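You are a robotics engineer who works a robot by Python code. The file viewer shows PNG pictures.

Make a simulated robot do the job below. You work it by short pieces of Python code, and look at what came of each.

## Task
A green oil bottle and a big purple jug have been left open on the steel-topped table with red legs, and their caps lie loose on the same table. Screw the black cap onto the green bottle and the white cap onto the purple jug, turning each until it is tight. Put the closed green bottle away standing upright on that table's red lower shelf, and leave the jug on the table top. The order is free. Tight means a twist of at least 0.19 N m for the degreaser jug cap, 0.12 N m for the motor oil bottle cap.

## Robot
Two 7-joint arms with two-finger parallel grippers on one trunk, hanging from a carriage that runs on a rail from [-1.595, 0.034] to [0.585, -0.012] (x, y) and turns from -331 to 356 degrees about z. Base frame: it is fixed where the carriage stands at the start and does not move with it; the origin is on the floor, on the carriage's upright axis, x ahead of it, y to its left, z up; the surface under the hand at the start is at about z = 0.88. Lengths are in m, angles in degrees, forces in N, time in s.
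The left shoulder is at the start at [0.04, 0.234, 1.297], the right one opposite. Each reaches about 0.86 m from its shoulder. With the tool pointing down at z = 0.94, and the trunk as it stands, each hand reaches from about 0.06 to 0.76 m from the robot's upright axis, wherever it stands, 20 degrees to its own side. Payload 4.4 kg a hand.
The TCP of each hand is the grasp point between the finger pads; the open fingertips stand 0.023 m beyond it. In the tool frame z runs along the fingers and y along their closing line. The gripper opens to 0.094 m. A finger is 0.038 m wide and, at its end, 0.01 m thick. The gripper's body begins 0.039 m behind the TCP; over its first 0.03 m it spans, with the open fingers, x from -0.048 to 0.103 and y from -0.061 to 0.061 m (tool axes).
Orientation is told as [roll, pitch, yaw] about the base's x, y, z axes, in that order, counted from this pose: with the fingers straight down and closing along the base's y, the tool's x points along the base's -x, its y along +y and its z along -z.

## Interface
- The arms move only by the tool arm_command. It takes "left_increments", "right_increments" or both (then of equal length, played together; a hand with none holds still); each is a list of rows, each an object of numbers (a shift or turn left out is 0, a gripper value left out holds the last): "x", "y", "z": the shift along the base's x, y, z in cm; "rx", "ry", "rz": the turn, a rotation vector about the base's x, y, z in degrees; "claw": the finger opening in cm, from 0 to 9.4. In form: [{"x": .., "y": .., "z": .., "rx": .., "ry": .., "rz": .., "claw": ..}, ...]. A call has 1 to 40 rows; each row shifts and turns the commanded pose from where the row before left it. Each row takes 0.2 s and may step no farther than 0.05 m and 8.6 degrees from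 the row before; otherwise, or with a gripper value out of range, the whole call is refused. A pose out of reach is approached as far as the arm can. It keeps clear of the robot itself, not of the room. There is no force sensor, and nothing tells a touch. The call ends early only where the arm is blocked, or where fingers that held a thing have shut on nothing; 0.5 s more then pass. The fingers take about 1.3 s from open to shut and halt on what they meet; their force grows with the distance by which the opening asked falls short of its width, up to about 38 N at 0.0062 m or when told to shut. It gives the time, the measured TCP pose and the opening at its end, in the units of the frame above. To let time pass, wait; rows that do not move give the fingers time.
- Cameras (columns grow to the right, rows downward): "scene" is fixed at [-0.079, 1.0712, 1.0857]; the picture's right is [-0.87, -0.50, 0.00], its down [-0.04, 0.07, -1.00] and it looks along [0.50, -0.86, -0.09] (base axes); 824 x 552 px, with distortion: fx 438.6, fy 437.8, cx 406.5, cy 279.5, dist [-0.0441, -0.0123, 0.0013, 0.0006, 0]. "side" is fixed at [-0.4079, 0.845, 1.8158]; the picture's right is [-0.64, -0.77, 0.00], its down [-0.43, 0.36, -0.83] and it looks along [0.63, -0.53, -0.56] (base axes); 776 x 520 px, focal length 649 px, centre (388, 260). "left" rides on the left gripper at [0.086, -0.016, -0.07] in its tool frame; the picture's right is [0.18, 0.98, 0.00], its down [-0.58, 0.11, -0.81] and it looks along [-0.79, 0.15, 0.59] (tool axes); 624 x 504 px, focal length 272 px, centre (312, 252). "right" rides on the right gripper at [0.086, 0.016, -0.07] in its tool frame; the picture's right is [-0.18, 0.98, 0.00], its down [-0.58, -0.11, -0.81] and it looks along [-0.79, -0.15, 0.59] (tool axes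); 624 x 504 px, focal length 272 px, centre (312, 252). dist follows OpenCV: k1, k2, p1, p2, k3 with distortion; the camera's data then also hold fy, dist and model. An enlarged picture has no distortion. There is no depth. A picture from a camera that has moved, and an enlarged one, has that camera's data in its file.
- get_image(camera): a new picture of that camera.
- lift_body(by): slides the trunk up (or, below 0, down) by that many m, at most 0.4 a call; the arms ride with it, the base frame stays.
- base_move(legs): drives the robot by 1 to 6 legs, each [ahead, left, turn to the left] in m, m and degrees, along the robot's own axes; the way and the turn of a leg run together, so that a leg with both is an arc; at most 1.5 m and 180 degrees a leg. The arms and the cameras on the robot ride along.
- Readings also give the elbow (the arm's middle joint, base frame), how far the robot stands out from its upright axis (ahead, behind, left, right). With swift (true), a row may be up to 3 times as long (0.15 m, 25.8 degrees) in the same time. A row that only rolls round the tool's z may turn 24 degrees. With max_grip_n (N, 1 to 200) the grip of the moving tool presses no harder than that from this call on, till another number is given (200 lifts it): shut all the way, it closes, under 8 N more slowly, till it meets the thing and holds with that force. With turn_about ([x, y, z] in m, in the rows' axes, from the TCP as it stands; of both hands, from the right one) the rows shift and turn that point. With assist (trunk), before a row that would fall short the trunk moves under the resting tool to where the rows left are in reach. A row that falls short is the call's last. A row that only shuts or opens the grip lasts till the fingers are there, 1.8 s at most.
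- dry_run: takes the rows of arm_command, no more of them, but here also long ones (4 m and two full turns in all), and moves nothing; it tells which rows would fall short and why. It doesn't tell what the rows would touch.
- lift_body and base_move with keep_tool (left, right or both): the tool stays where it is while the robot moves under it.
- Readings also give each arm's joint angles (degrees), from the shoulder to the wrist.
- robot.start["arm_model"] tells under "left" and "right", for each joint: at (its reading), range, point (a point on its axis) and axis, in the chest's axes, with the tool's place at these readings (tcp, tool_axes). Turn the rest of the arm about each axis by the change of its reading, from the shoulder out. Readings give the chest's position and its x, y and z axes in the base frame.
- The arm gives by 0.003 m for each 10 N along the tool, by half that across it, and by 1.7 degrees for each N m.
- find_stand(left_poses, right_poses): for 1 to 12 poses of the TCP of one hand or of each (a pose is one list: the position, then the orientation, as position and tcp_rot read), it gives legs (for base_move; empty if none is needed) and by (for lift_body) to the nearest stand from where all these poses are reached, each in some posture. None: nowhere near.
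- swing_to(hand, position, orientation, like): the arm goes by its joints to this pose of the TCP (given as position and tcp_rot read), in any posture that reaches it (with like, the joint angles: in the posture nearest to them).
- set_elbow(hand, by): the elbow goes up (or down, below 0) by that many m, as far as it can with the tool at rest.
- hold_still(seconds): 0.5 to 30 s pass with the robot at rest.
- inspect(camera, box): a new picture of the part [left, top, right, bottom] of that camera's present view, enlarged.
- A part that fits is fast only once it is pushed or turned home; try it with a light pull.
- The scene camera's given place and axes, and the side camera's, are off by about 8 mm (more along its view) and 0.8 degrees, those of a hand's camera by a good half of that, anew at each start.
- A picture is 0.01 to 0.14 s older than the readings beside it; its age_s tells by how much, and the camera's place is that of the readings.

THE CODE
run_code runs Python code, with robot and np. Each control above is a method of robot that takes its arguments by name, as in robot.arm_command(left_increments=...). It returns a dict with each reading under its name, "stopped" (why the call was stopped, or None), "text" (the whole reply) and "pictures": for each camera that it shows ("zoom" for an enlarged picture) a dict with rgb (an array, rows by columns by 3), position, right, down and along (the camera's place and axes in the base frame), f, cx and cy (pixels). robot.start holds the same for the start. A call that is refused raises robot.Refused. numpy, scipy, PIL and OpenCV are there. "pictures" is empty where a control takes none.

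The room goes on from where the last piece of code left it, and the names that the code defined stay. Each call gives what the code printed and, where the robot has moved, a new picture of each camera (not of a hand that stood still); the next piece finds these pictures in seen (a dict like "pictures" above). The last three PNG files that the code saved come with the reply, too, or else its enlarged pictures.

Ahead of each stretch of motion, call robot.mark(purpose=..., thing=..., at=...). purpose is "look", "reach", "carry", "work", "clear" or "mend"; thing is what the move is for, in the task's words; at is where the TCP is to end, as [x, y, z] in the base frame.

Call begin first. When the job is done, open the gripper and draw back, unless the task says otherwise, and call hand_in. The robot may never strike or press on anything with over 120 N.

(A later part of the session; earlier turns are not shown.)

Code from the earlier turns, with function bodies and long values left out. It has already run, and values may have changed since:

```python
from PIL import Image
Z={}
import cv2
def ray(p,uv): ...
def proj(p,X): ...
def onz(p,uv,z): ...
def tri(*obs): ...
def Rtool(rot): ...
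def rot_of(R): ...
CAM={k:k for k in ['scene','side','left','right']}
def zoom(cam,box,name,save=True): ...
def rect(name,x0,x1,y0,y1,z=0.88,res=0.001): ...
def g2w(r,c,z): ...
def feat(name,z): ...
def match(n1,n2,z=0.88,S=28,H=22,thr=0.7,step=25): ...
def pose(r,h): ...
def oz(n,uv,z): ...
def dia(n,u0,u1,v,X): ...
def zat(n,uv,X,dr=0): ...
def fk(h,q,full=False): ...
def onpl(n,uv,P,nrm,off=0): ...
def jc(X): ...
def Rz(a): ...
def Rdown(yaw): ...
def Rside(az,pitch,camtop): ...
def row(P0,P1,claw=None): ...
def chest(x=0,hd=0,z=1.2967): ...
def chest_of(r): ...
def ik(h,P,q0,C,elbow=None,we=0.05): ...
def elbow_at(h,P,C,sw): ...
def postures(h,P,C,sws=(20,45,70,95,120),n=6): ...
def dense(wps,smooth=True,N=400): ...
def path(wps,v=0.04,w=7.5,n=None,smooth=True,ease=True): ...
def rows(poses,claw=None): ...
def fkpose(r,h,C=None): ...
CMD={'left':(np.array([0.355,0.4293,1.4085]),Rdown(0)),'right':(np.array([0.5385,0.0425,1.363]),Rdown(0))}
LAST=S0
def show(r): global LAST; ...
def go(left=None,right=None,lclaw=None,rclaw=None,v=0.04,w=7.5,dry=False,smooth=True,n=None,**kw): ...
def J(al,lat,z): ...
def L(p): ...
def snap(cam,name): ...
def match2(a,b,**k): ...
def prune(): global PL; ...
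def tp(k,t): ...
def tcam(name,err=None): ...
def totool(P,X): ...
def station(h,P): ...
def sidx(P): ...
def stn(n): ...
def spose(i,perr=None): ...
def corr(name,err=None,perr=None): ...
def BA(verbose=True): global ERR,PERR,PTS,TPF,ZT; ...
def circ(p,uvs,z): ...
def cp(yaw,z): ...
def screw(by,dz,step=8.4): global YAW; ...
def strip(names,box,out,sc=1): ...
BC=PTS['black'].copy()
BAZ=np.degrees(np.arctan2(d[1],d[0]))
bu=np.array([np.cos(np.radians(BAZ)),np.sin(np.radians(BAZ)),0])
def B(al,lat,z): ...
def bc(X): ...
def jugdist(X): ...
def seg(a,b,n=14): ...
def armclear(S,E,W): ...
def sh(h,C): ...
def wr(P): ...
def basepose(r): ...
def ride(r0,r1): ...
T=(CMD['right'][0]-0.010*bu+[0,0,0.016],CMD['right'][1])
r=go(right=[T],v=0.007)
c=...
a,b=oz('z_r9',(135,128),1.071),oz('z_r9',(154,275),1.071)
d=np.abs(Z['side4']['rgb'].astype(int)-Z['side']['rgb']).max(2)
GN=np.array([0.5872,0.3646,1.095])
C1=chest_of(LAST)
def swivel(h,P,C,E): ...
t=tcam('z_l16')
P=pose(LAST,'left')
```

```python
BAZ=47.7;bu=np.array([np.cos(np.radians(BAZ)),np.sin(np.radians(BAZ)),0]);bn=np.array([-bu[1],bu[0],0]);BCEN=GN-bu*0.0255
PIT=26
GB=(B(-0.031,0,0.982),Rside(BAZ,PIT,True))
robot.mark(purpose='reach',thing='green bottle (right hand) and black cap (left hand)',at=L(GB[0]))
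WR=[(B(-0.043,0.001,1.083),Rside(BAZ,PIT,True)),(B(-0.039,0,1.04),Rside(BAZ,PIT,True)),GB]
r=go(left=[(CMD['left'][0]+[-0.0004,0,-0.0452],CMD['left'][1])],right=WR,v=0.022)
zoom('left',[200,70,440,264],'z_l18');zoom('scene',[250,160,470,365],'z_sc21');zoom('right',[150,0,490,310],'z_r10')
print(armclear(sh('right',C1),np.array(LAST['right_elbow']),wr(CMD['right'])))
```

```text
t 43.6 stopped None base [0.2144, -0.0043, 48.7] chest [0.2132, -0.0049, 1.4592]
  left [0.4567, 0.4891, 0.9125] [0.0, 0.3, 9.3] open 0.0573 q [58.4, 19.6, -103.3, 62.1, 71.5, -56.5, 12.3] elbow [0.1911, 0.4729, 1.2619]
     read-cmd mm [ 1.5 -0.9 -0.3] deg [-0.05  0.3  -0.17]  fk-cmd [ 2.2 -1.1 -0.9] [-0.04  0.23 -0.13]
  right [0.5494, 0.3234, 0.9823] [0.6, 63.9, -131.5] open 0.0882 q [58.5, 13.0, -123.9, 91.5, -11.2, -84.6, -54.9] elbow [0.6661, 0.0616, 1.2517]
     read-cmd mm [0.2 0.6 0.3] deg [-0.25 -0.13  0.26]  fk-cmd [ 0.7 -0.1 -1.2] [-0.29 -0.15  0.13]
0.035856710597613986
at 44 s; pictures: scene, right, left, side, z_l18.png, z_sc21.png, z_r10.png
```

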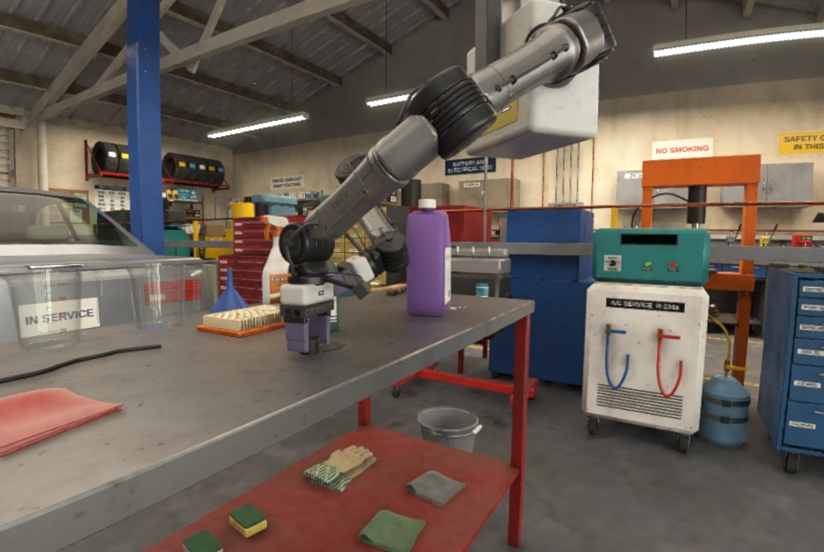

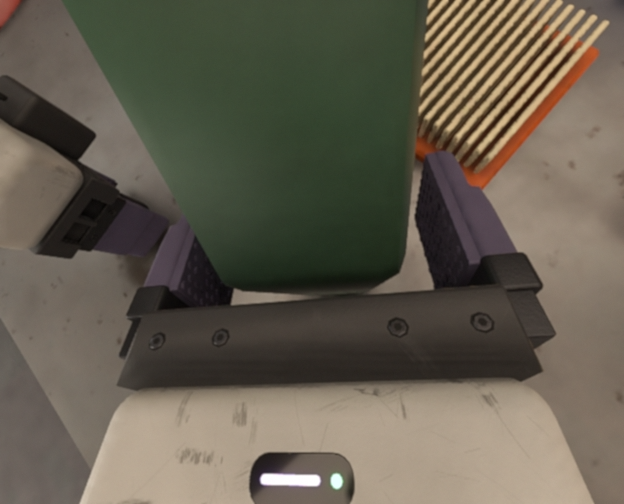

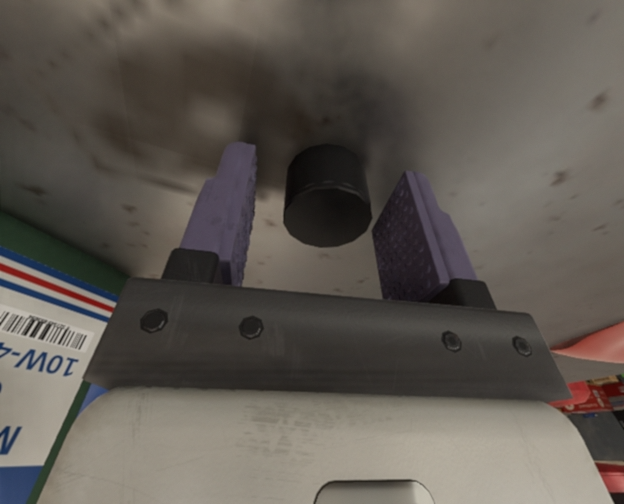

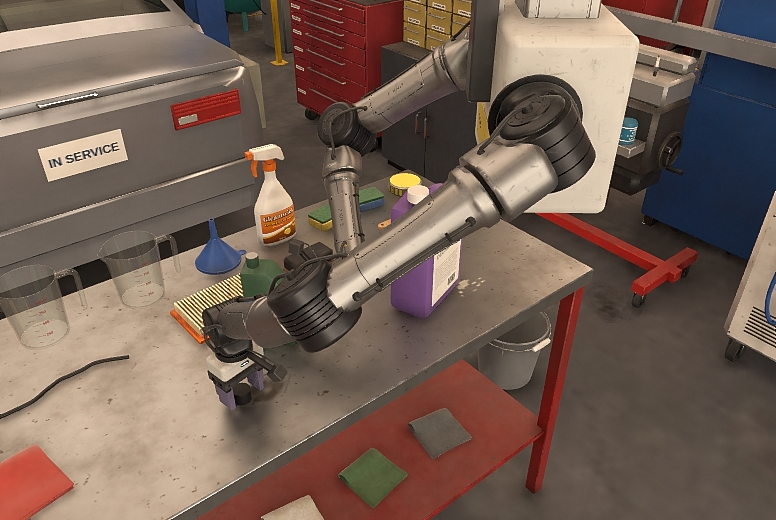

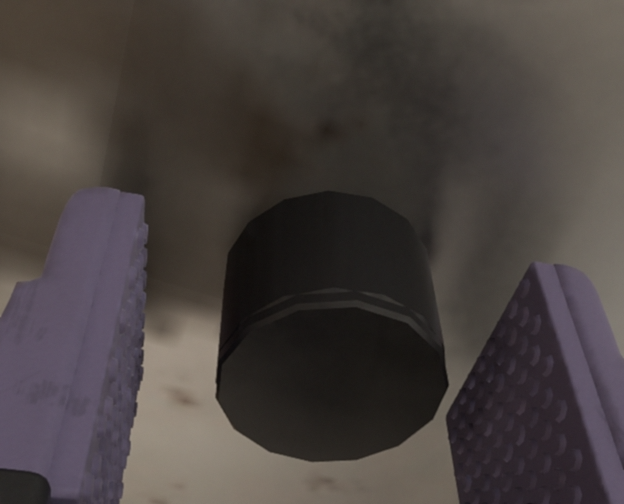

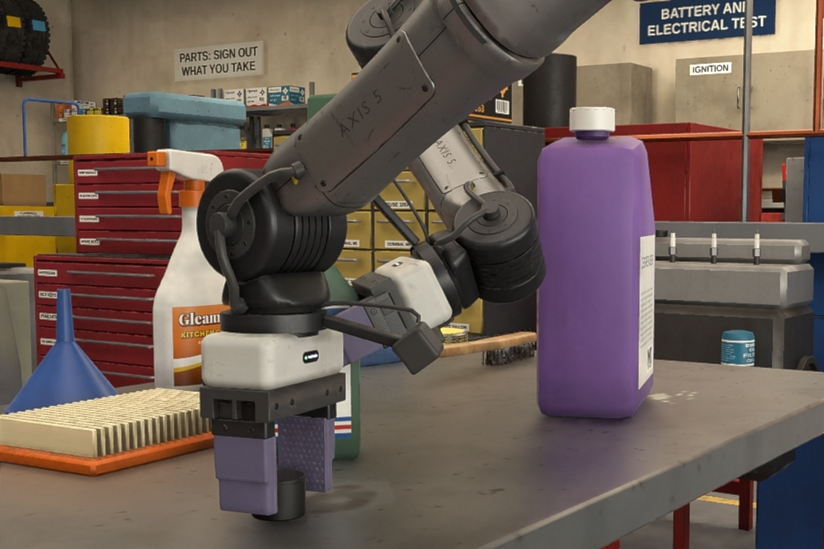

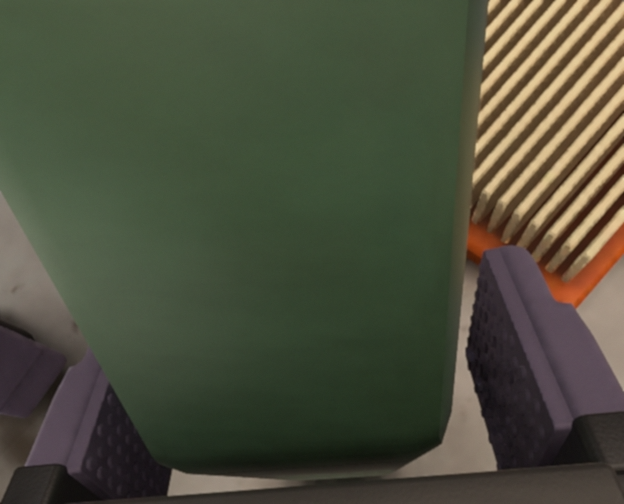

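```python
PRn=pose(LAST,'right')
cs=[totool(PRn,oz('z_r10',uv,1.012)) for uv in [(160,463),(441,441)]];print(cs)
t=tcam('z_l18')
bt=[(216,397),(232,427),(267,450),(313,461),(363,459),(407,443),(436,415),(448,380)];bb=[(228,253),(251,221),(286,198),(330,191),(372,198),(407,219),(427,251)]
for z in(0.004,0.006):print(circ(t,bt,z)[:3],circ(t,bb,z+0.0255))
off=(cs[0][1]+cs[1][1])/2;print('lateral',off)
if abs(off)<0.003:
    r=robot.arm_command(left_increments=[{'claw':0}],right_increments=[{'claw':0}],max_grip_n=15);show(r)
    zoom('left',[200,70,440,264],'z_l19')
```

```text
[array([ 0.0193, -0.027 , -0.0283]), array([ 0.0188,  0.0257, -0.0288])]
(array([0.0028, 0.0008, 0.004 ]), np.float64(0.017260293081272225), np.float64(0.00016369495913236498)) (array([0.0024, 0.0008, 0.0295]), np.float64(0.01751668771067457), np.float64(7.203771507855398e-05), array([-80., -56., -33., -11.,  10.,  33.,  57.]))
(array([0.0007, 0.0014, 0.006 ]), np.float64(0.017741182845285614), np.float64(0.0001682556713923862)) (array([0.0008, 0.0013, 0.0315]), np.float64(0.017876799130552488), np.float64(7.351868021820637e-05), array([-80., -56., -33., -11.,  10.,  33.,  57.]))
lateral -0.0006495188280046943
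t 45.7 stopped None base [0.2144, -0.0043, 48.7] chest [0.2131, -0.0048, 1.4592]
  left [0.4559, 0.4896, 0.9128] [0.0, 0.3, 9.3] open 0.0348 q [58.4, 19.7, -103.3, 62.2, 71.4, -56.5, 12.4] elbow [0.1909, 0.4741, 1.2668]
     read-cmd mm [ 0.7 -0.4  0. ] deg [-0.05  0.3  -0.17]  fk-cmd [ 1.4 -0.5 -0.9] [ 0.03  0.24 -0.08]
  right [0.5493, 0.3234, 0.9823] [0.1, 63.9, -132.1] open 0.0583 q [58.4, 13.0, -123.8, 91.5, -11.2, -84.7, -54.8] elbow [0.664, 0.0621, 1.2494]
     read-cmd mm [0.1 0.6 0.3] deg [-0.1   0.03  0.11]  fk-cmd [ 0.2 -0.2 -1.4] [-0.21 -0.03 -0.03]
at 46 s; pictures: scene, right, left, side, z_l19.png
```

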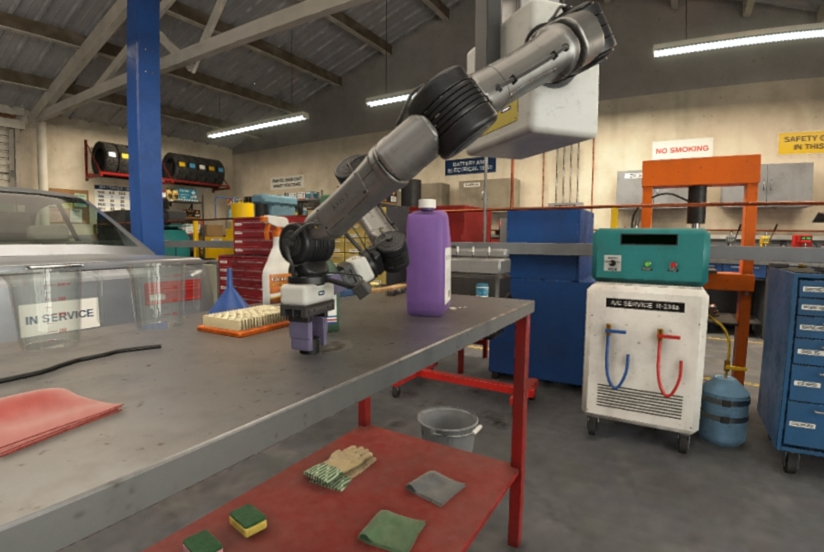

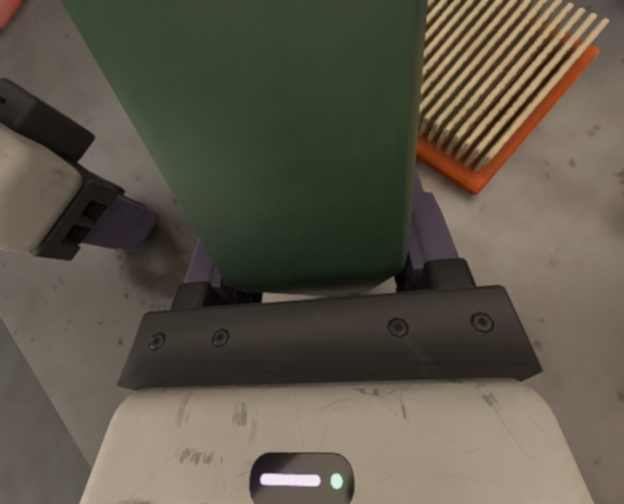

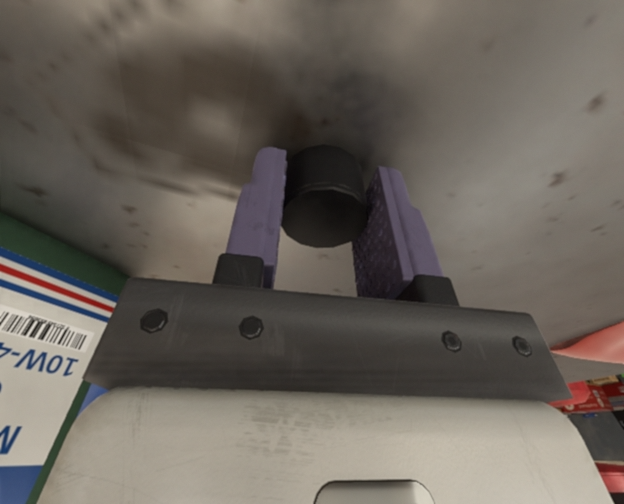

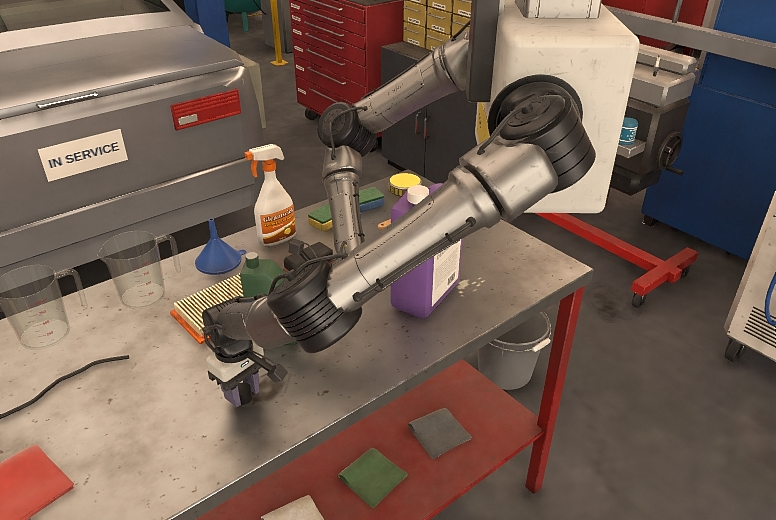

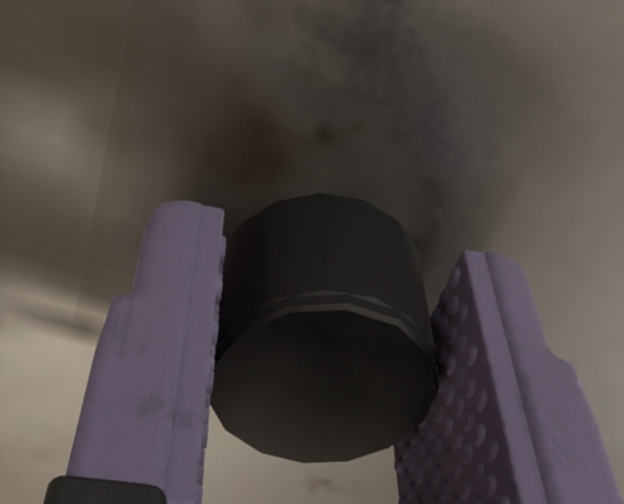

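```python
robot.mark(purpose='carry',thing='black cap',at=L([GN[0],GN[1],1.11]))
g=CMD['left'][0]
W=[(g+[0.003,-0.003,0.11],Rdown(35)),(np.array([0.49,0.458,1.135]),Rdown(75)),(np.array([0.545,0.405,1.163]),Rdown(105)),(np.array([GN[0],GN[1],1.160]),Rdown(122))]
r=go(left=W)
zoom('left',[200,70,440,264],'z_l20');zoom('scene',[255,185,345,245],'z_sc22');zoom('side',[205,205,305,272],'z_si18')
```

```text
t 49.6 stopped None base [0.2144, -0.0043, 48.7] chest [0.2136, -0.0043, 1.4596]
  left [0.587, 0.3631, 1.16] [-0.1, -0.2, 121.8] open 0.0348 q [72.6, 9.1, -87.8, 81.8, 73.0, -87.1, 145.8] elbow [0.2768, 0.47, 1.3462]
     read-cmd mm [-0.2 -1.5  0. ] deg [ 0.22  0.02 -0.2 ]  fk-cmd [-0.6 -0.9  0.5] [ 0.11  0.08 -0.24]
  right [0.5494, 0.3234, 0.9823] [0.2, 63.9, -132.3] open 0.0582 q [58.5, 13.0, -123.7, 91.7, -11.2, -84.7, -54.8] elbow [0.664, 0.0621, 1.2494]
     read-cmd mm [0.2 0.6 0.3] deg [-0.13  0.   -0.18]  fk-cmd [-0.   1.1  0.5] [-0.08  0.1   0.05]
at 50 s; pictures: scene, left, side, z_l20.png, z_sc22.png, z_si18.png
```

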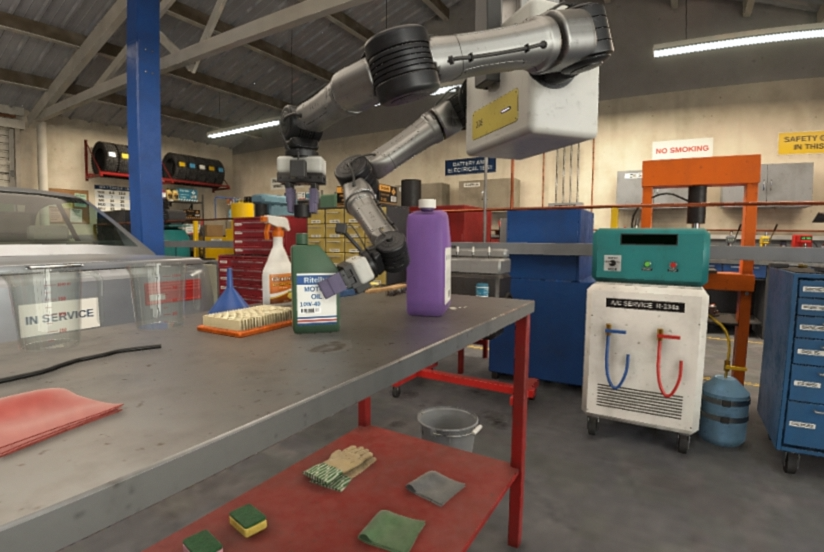

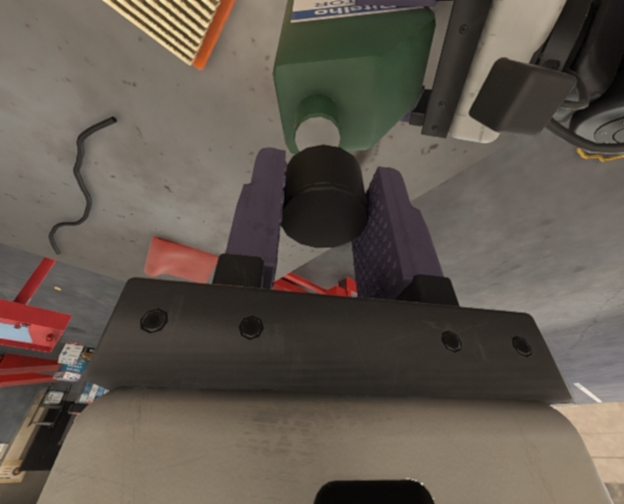

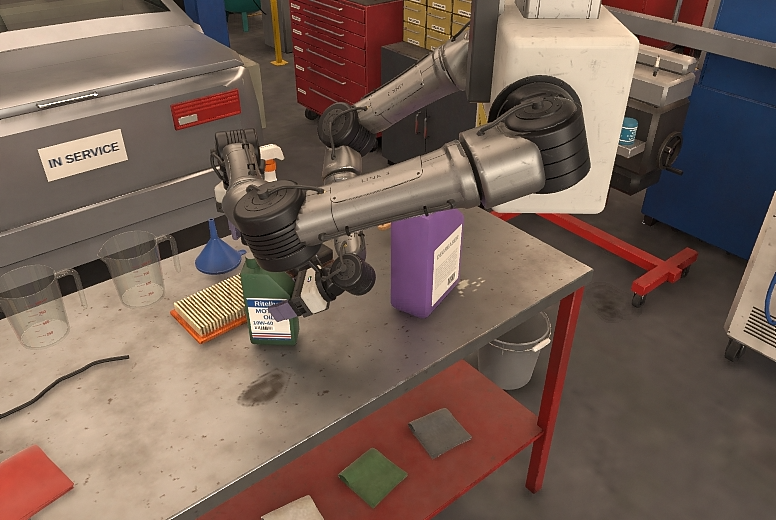

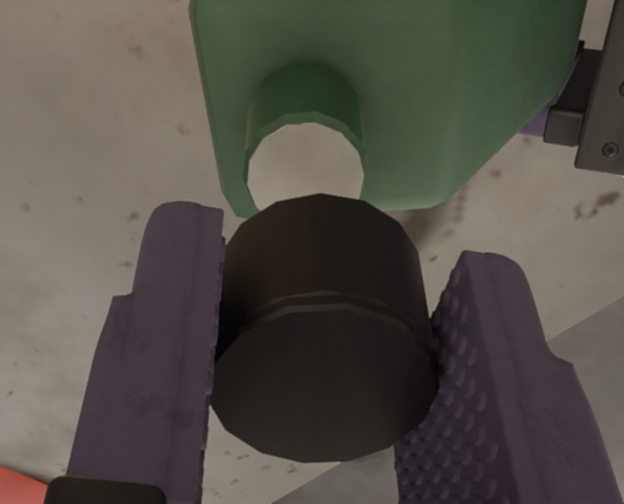

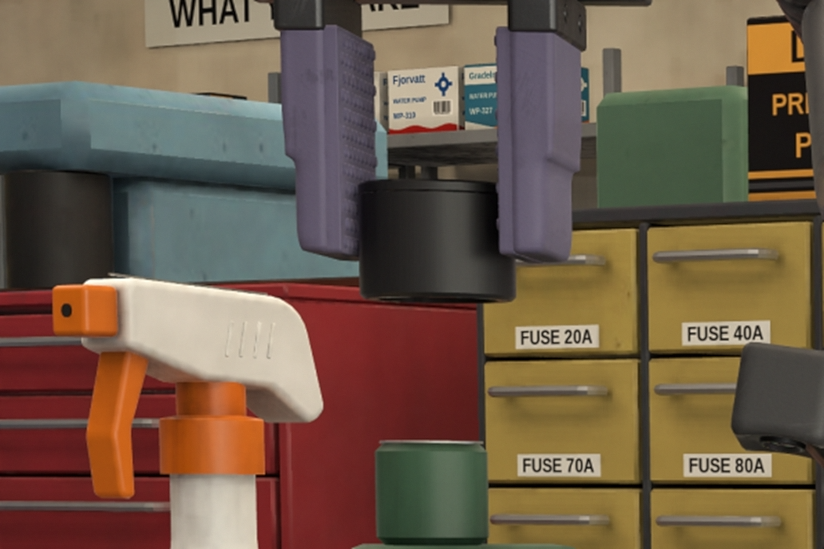

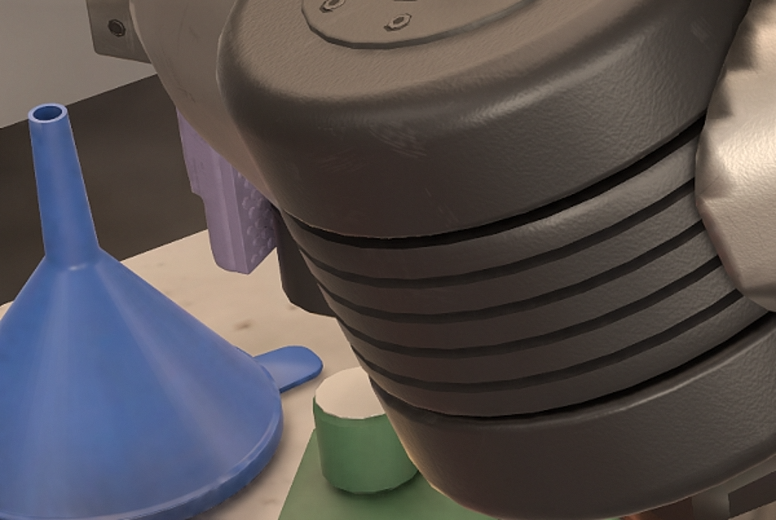

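```python
P=pose(LAST,'left');t=tcam('z_l20')
capb=[(244,223),(279,201),(321,194),(364,201),(399,222),(419,253)]
capt=[(210,402),(226,431),(260,453),(306,462),(355,460),(399,444),(428,416),(439,381)]
for z in(0.030,0.0315): print('bottom',circ(t,capb,z)[:3],'top',circ(t,capt,z-0.026)[:3])
zc=zat('z_sc22',(437.5,299),GN); zn=zat('z_sc22',(431,441),GN); print('cap bottom z',zc,'neck top',zn,'gap',zc-zn,'cap top',zat('z_sc22',(437,180),GN,-0.017),'tips',zat('z_sc22',(437,262),GN),'right cam top',zat('z_sc22',(750,343),GN,0.02))
neck=[(247,174),(252,151),(268,132),(291,123),(316,123),(341,132),(357,151),(364,175),(360,198),(248,196),(259,211)]
for dz in(-0.0015,0,0.0015): print('neck',circ(t,neck,0.031+zc-zn+dz)[:3])
c=corr('z_sc22');v=GN-c['position'];v[2]=0;v/=np.linalg.norm(v)
a=onpl('z_sc22',(437.5,290),GN,v);b=onpl('z_sc22',(430.7,455),GN,v);print('scene: neck-cap',b-a,P[1].T@(b-a))
print(P[1])
```

```text
bottom (array([ 0.0013, -0.0001,  0.03  ]), np.float64(0.017568976222455887), np.float64(4.809434025827682e-05)) top (array([ 0.0021, -0.0004,  0.004 ]), np.float64(0.01723100675065113), np.float64(0.00017131769387538804))
bottom (array([0.0001, 0.0002, 0.0315]), np.float64(0.017838480873238784), np.float64(4.8832098008748574e-05)) top (array([0.0005, 0.0001, 0.0055]), np.float64(0.01759106211287834), np.float64(0.00017489751107451165))
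cap bottom z 1.1286759991855906 neck top 1.095388877377184 gap 0.03328712180840654 cap top 1.1551483357569627 tips 1.1373092653669374 right cam top 1.1199540521329048
neck (array([ 0.0007, -0.0023,  0.0628]), np.float64(0.011858847671699767), np.float64(0.0001648347055248772))
neck (array([-0.0002, -0.0021,  0.0643]), np.float64(0.011995081160872126), np.float64(0.00016672831337717745))
neck (array([-0.0011, -0.0019,  0.0658]), np.float64(0.012131314650044519), np.float64(0.00016862192122947723))
scene: neck-cap [ 0.0016  0.0015 -0.0387] [-0.0003 -0.0021  0.0387]
[[ 0.527  -0.8499 -0.0004]
 [-0.8499 -0.5269  0.0039]
 [-0.0035 -0.0017 -1.    ]]
at 50 s; pictures: none, as the robot has not moved
```

```python
AX=(CMD['left'][0]+CMD['left'][1]@np.array([-0.0002,-0.0020,0]))[:2];CO=np.array([0.0005,0.0001,0])
z0=1.160-0.0333;YAW=140.
r=go(left=[cp(YAW,z0+0.006),cp(YAW,z0-0.018)],v=0.008,w=5,smooth=False)
zoom('left',[200,70,440,264],'z_l21');zoom('scene',[265,195,355,255],'z_sc23')
```

```text
t 51.4 stopped None base [0.2144, -0.0043, 48.7] chest [0.2135, -0.0043, 1.46]
  left [0.5875, 0.3663, 1.1091] [0.0, -0.1, 139.6] open 0.0348 q [68.0, 7.7, -88.7, 76.6, 69.1, -83.6, 160.6] elbow [0.2785, 0.4541, 1.319]
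     read-cmd mm [-1.   0.1  0.4] deg [ 0.06  0.08 -0.4 ]  fk-cmd [0.7 0.3 1.1] [ 0.06  0.16 -0.48]
  right [0.5498, 0.3236, 0.9826] [0.1, 63.9, -132.3] open 0.0579 q [58.5, 13.1, -123.7, 91.6, -11.2, -84.6, -54.7] elbow [0.6637, 0.0637, 1.251]
     read-cmd mm [0.6 0.8 0.6] deg [-0.1   0.03 -0.09]  fk-cmd [1.2 0.8 0.4] [-0.06  0.12 -0.07]
at 51 s; pictures: scene, left, side, z_l21.png, z_sc23.png
```

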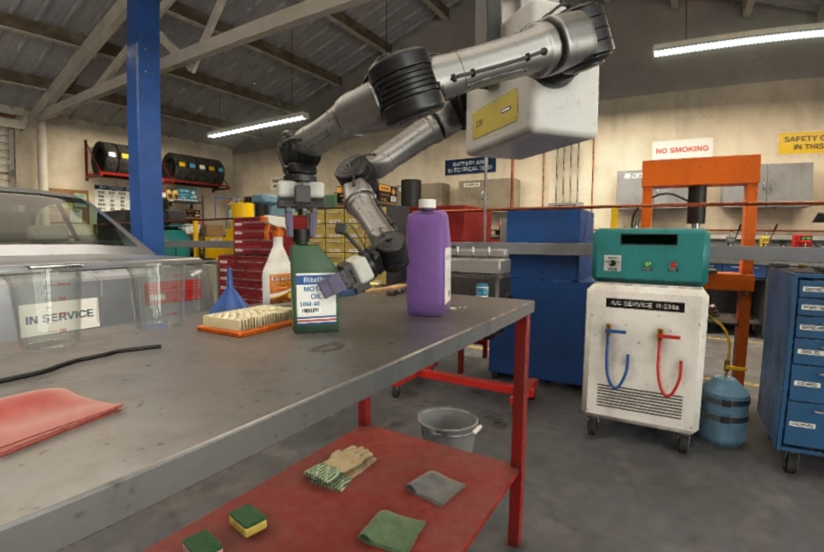

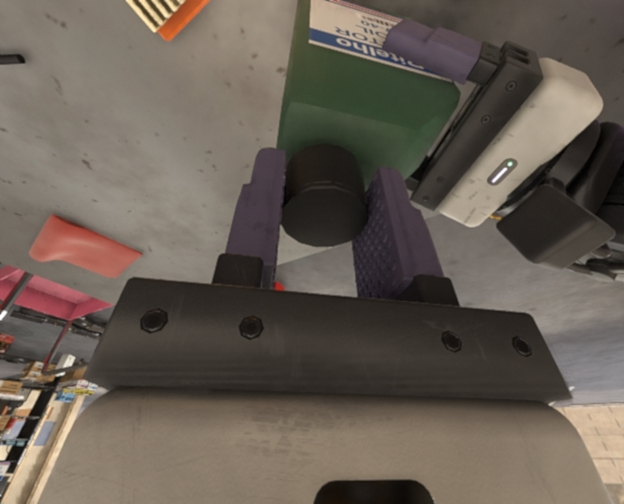

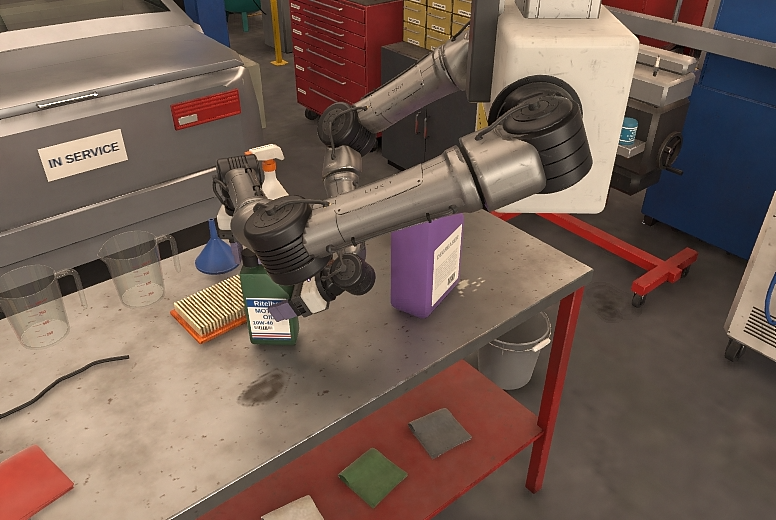

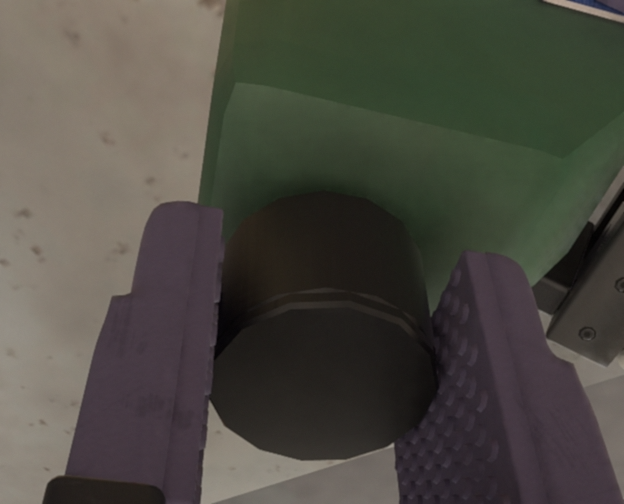

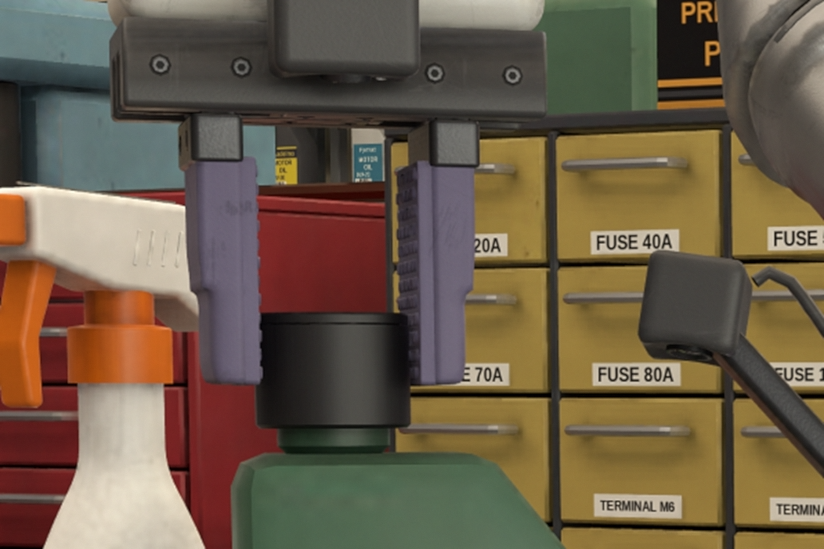

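```python
robot.mark(purpose='work',thing='black cap on the green bottle',at=L([AX[0],AX[1],1.105]))
def screw(by,dz,step=8.4,press=0):
    global YAW
    n=int(np.ceil(abs(by)/step));z=CMD['left'][0][2]
    ps=[CMD['left']]+[cp(YAW-by*k/n,z-press+dz*k/n) for k in range(1,n+1)]
    a=rows(ps);d=robot.dry_run(left_increments=a)['text']
    if 'every row is in reach' not in d: print(d);return
    r=robot.arm_command(left_increments=a);YAW-=by;CMD['left']=ps[-1];show(r)
    if r['stopped']:print(r['text'])
    return r
r=screw(274,-0.0026,press=0.001)
zoom('left',[200,70,440,264],'z_l22',False);zoom('scene',[265,195,355,255],'z_sc24',False)
def strip(names,box,out,sc=1,gam=1):
    a=np.hstack([Z[n]['rgb'][box[1]:box[3],box[0]:box[2]] for n in names]);a=(255*(a/255.)**gam).astype(np.uint8);a=cv2.resize(a,None,fx=sc,fy=sc,interpolation=cv2.INTER_CUBIC);Image.fromarray(a).save(out)
strip(['z_l21','z_l22'],(160,160,490,490),'a.png',1.6,0.6);strip(['z_sc23','z_sc24'],(180,270,490,490),'b.png',2,0.7)
```

```text
t 58.3 stopped None base [0.2144, -0.0043, 48.7] chest [0.2135, -0.0042, 1.4595]
  left [0.5874, 0.3649, 1.1052] [0.0, -0.1, -133.5] open 0.0347 q [79.2, 6.2, -106.5, 76.6, 83.2, -70.5, -109.2] elbow [0.2954, 0.463, 1.3808]
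     read-cmd mm [-1.  -0.6  0.1] deg [-0.07  0.07  0.5 ]  fk-cmd [0.3 0.3 1.4] [-0.03 -0.    0.46]
  right [0.5493, 0.3237, 0.9821] [0.1, 64.2, -132.7] open 0.0579 q [58.4, 12.9, -123.7, 91.4, -11.2, -85.1, -54.6] elbow [0.6591, 0.0616, 1.2495]
     read-cmd mm [0.1 0.9 0.1] deg [ 0.12 -0.17 -0.49]  fk-cmd [1.  1.1 0. ] [ 0.1  -0.15 -0.44]
at 58 s; pictures: scene, left, side, a.png, b.png
```

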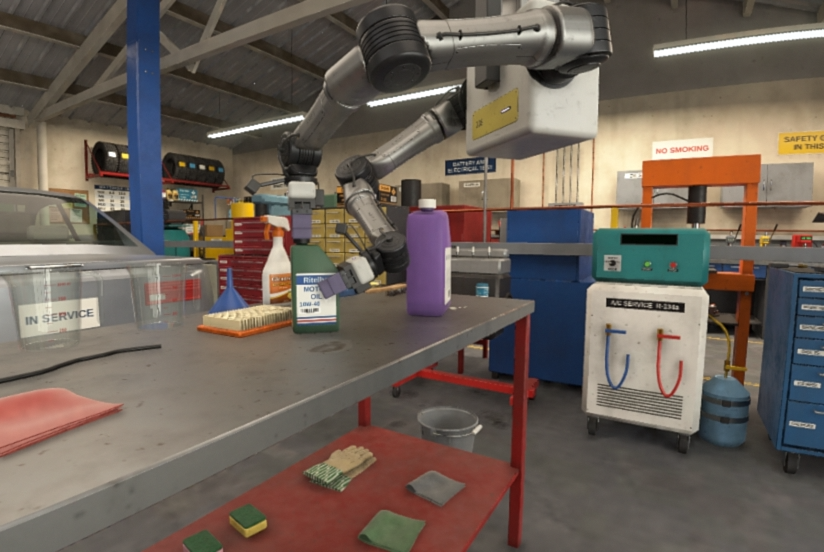

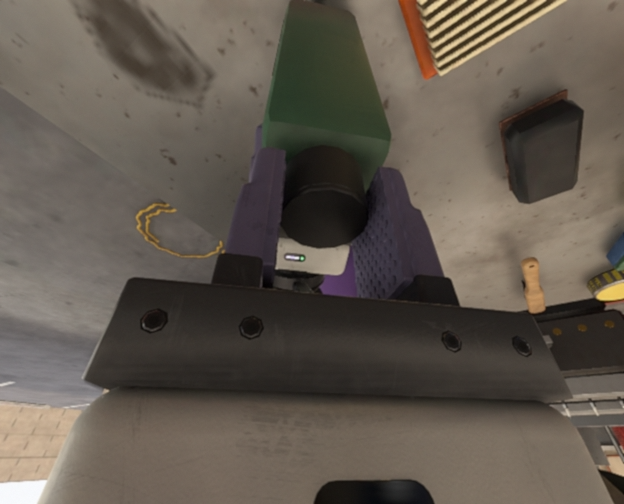

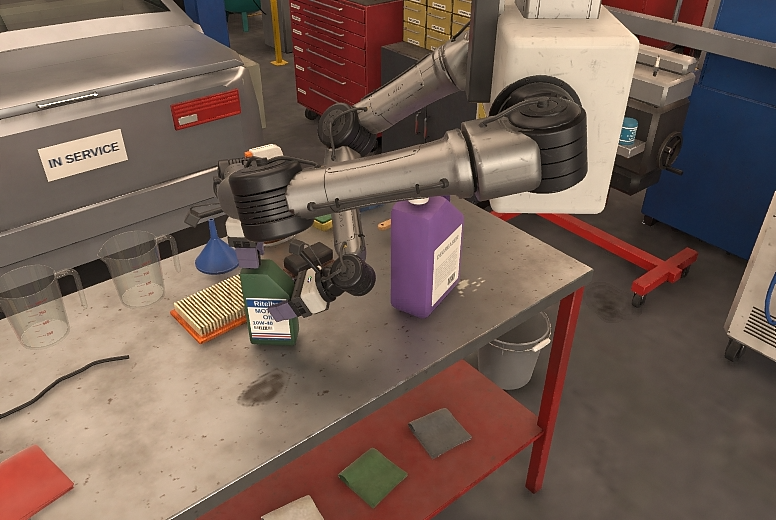

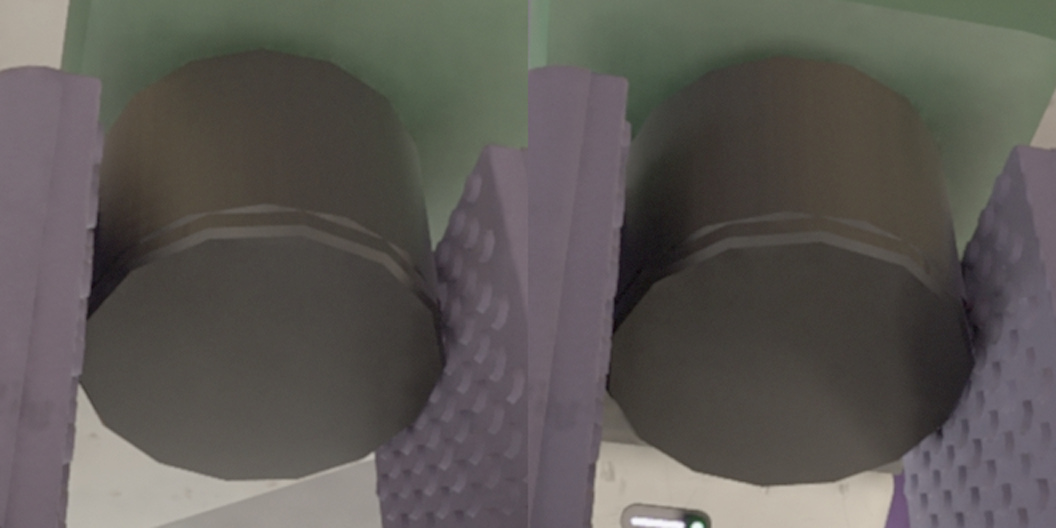

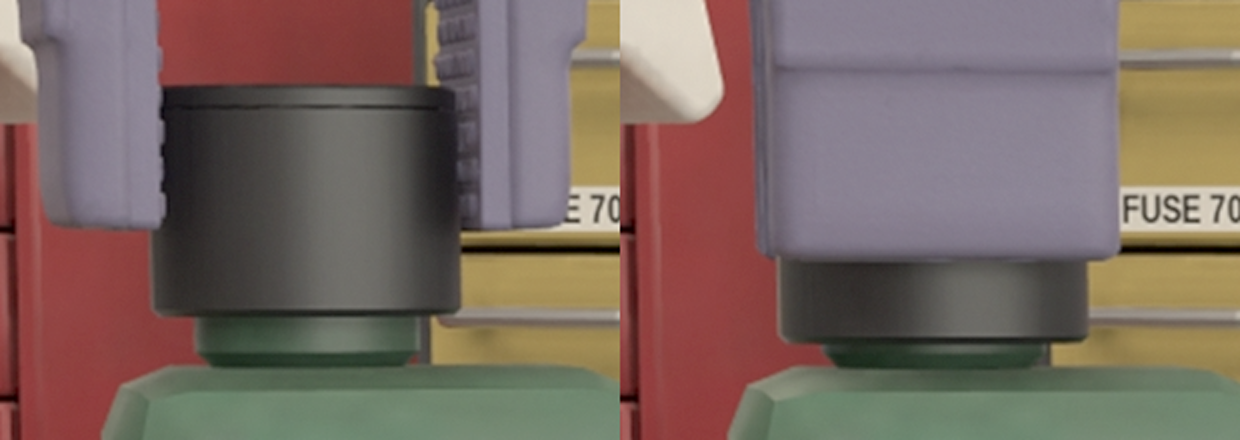

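```python
r=screw(7,0,step=4)
zoom('left',[200,70,440,264],'z_l23',False);zoom('scene',[265,195,355,255],'z_sc25',False)
strip(['z_l21','z_l22','z_l23'],(160,160,490,490),'a.png',1.3,0.6);strip(['z_sc24','z_sc25'],(180,270,490,490),'b.png',2,0.7)
```

```text
t 59.0 stopped None base [0.2145, -0.0043, 48.7] chest [0.2135, -0.0042, 1.4596]
  left [0.5878, 0.3652, 1.1052] [0.0, 0.0, -140.7] open 0.0355 q [79.2, 6.2, -106.5, 76.5, 83.2, -70.5, -116.4] elbow [0.2954, 0.463, 1.3808]
     read-cmd mm [-0.5 -0.4  0.1] deg [0.  0.  0.3]  fk-cmd [0.6 0.9 1.4] [ 0.01 -0.01  0.34]
  right [0.5493, 0.3237, 0.9821] [0.0, 64.2, -132.7] open 0.0579 q [58.3, 12.9, -123.7, 91.4, -11.3, -85.1, -54.6] elbow [0.6591, 0.0616, 1.2495]
     read-cmd mm [0.1 0.9 0.1] deg [ 0.15 -0.14 -0.4 ]  fk-cmd [ 0.5  0.6 -0.4] [ 0.1  -0.13 -0.39]
at 59 s; pictures: scene, left, side, a.png, b.png
```

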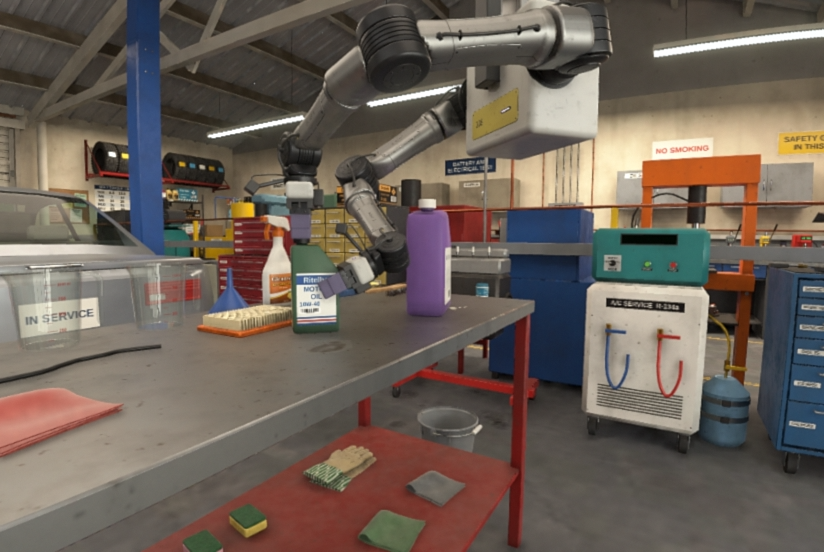

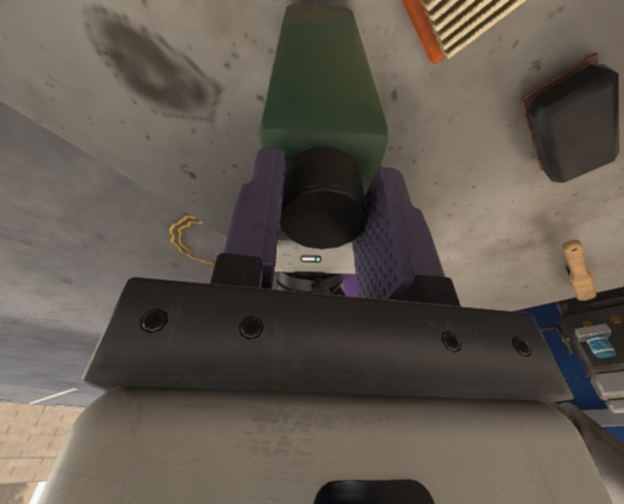

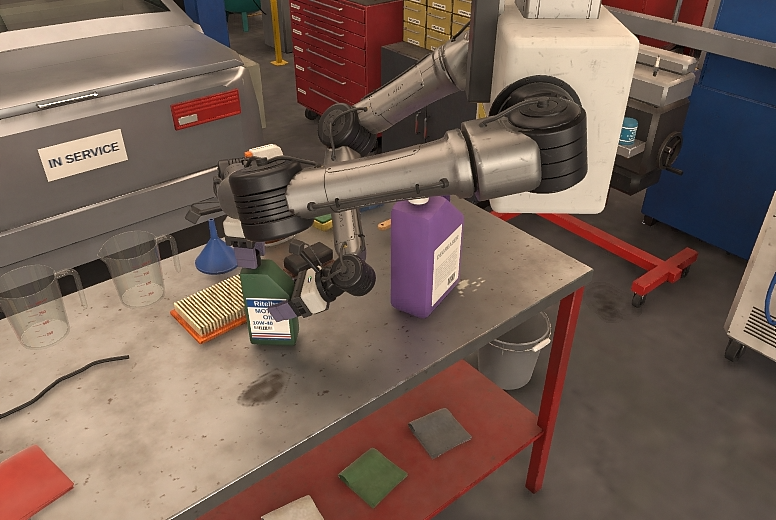

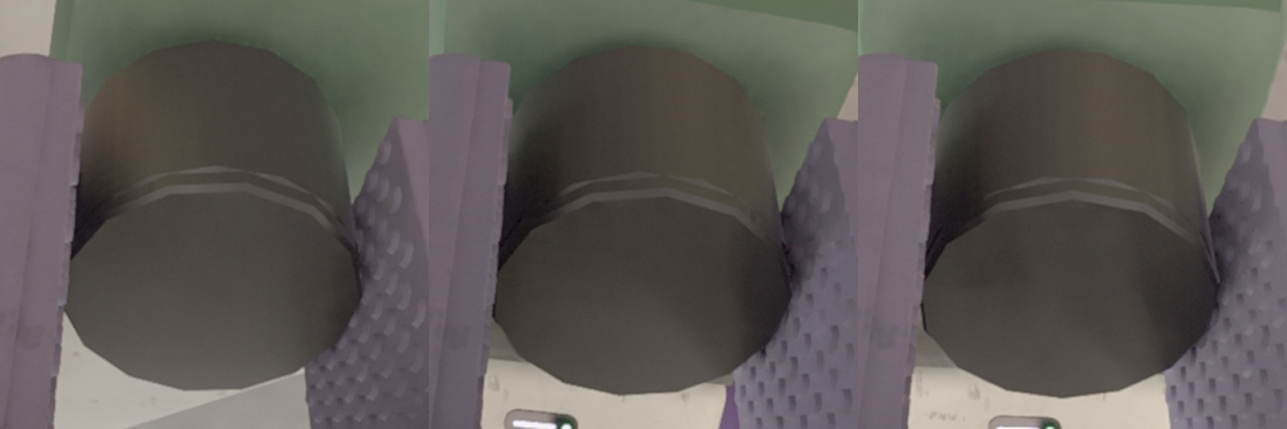

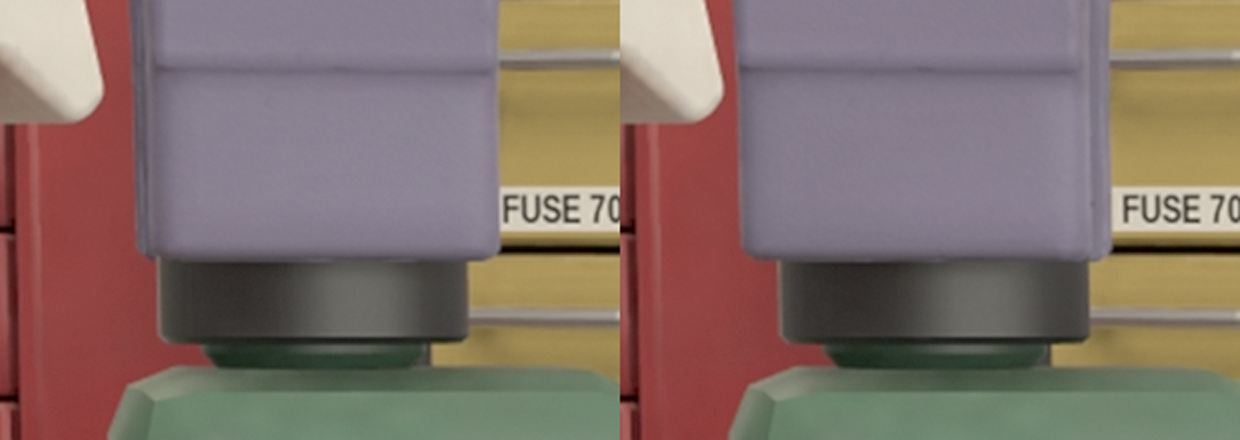

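```python
park=np.array([0.325,0.46,1.22])
robot.mark(purpose='clear',thing='black cap on the green bottle',at=L(park))
r=robot.arm_command(left_increments=[{'claw':6.0}],right_increments=[{'claw':0}],max_grip_n=200);show(r)
g=CMD['left'][0];R=CMD['left'][1]
r=go(left=[(g+[0,0,0.04],R),(g+[-0.06,0.045,0.095],R),(park,R)])
zoom('scene',[270,210,410,340],'z_sc26')
GRIPZ=CMD['right'][0][2]-ZT
if r and not r['stopped']:
    robot.mark(purpose='carry',thing='closed green bottle to the red lower shelf',at=[0.38,0.012,0.40])
    g=CMD['right'][0];R=CMD['right'][1]
    r=go(right=[(g+[0,0.002,0.03],R),(g+[-0.01,0.035,0.09],R)],v=0.025)
    zoom('scene',[250,170,400,320],'z_sc27')
```

```text
t 60.0 stopped None base [0.2145, -0.0043, 48.7] chest [0.2136, -0.0044, 1.4596]
  left [0.5879, 0.3656, 1.1048] [0.0, -0.1, -141.2] open 0.0602 q [79.1, 6.2, -106.6, 76.4, 83.2, -70.4, -117.0] elbow [0.2975, 0.4625, 1.3782]
     read-cmd mm [-0.4  0.  -0.3] deg [-0.06  0.08 -0.2 ]  fk-cmd [ 0.3  0.8 -0.1] [-0.03  0.04 -0.18]
  right [0.5498, 0.3235, 0.982] [0.0, 64.2, -132.3] open 0.0581 q [58.5, 13.0, -123.8, 91.5, -11.6, -84.8, -54.6] elbow [0.6604, 0.0628, 1.2508]
     read-cmd mm [0.6 0.7 0. ] deg [ 0.15 -0.13 -0.  ]  fk-cmd [1.3 1.3 0.7] [ 0.28 -0.2   0.02]
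t 62.4 stopped None base [0.2145, -0.0043, 48.7] chest [0.2135, -0.0044, 1.4597]
  left [0.3237, 0.4576, 1.2179] [0.1, 0.0, -141.1] open 0.0602 q [92.2, 52.2, -107.0, 123.3, 82.7, -76.5, -118.1] elbow [0.0239, 0.5545, 1.4605]
     read-cmd mm [-1.3 -2.4 -2.1] deg [-0.08 -0.06 -0.1 ]  fk-cmd [-0.7 -1.3 -1.4] [-0.09  0.01 -0.08]
  right [0.5495, 0.3235, 0.982] [0.0, 64.3, -132.4] open 0.0581 q [58.4, 13.0, -123.8, 91.4, -11.5, -84.9, -54.6] elbow [0.6604, 0.0628, 1.2508]
     read-cmd mm [0.3 0.7 0. ] deg [ 0.22 -0.2  -0.1 ]  fk-cmd [ 1.5  0.6 -0.2] [ 0.16 -0.23 -0.17]
t 64.1 stopped None base [0.2145, -0.0043, 48.7] chest [0.2124, -0.0059, 1.4598]
  left [0.324, 0.4575, 1.2178] [0.0, -0.1, -141.1] open 0.0602 q [92.2, 52.1, -107.0, 123.2, 82.7, -76.5, -118.1] elbow [0.0242, 0.5521, 1.4595]
     read-cmd mm [-1.  -2.5 -2.2] deg [-0.06  0.08 -0.1 ]  fk-cmd [-1.3 -2.7 -1.5] [-0.07  0.03 -0.08]
  right [0.5389, 0.3585, 1.0717] [0.9, 63.6, -131.4] open 0.0581 q [66.6, 12.7, -118.4, 101.1, -2.8, -89.5, -62.1] elbow [0.6765, 0.0865, 1.2978]
     read-cmd mm [-0.3  0.7 -0.3] deg [-0.56 -0.03  0.09]  fk-cmd [-0.5 -1.5 -0.3] [-0.59 -0.01 -0.  ]
at 64 s; pictures: scene, right, left, side, z_sc26.png, z_sc27.png
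```

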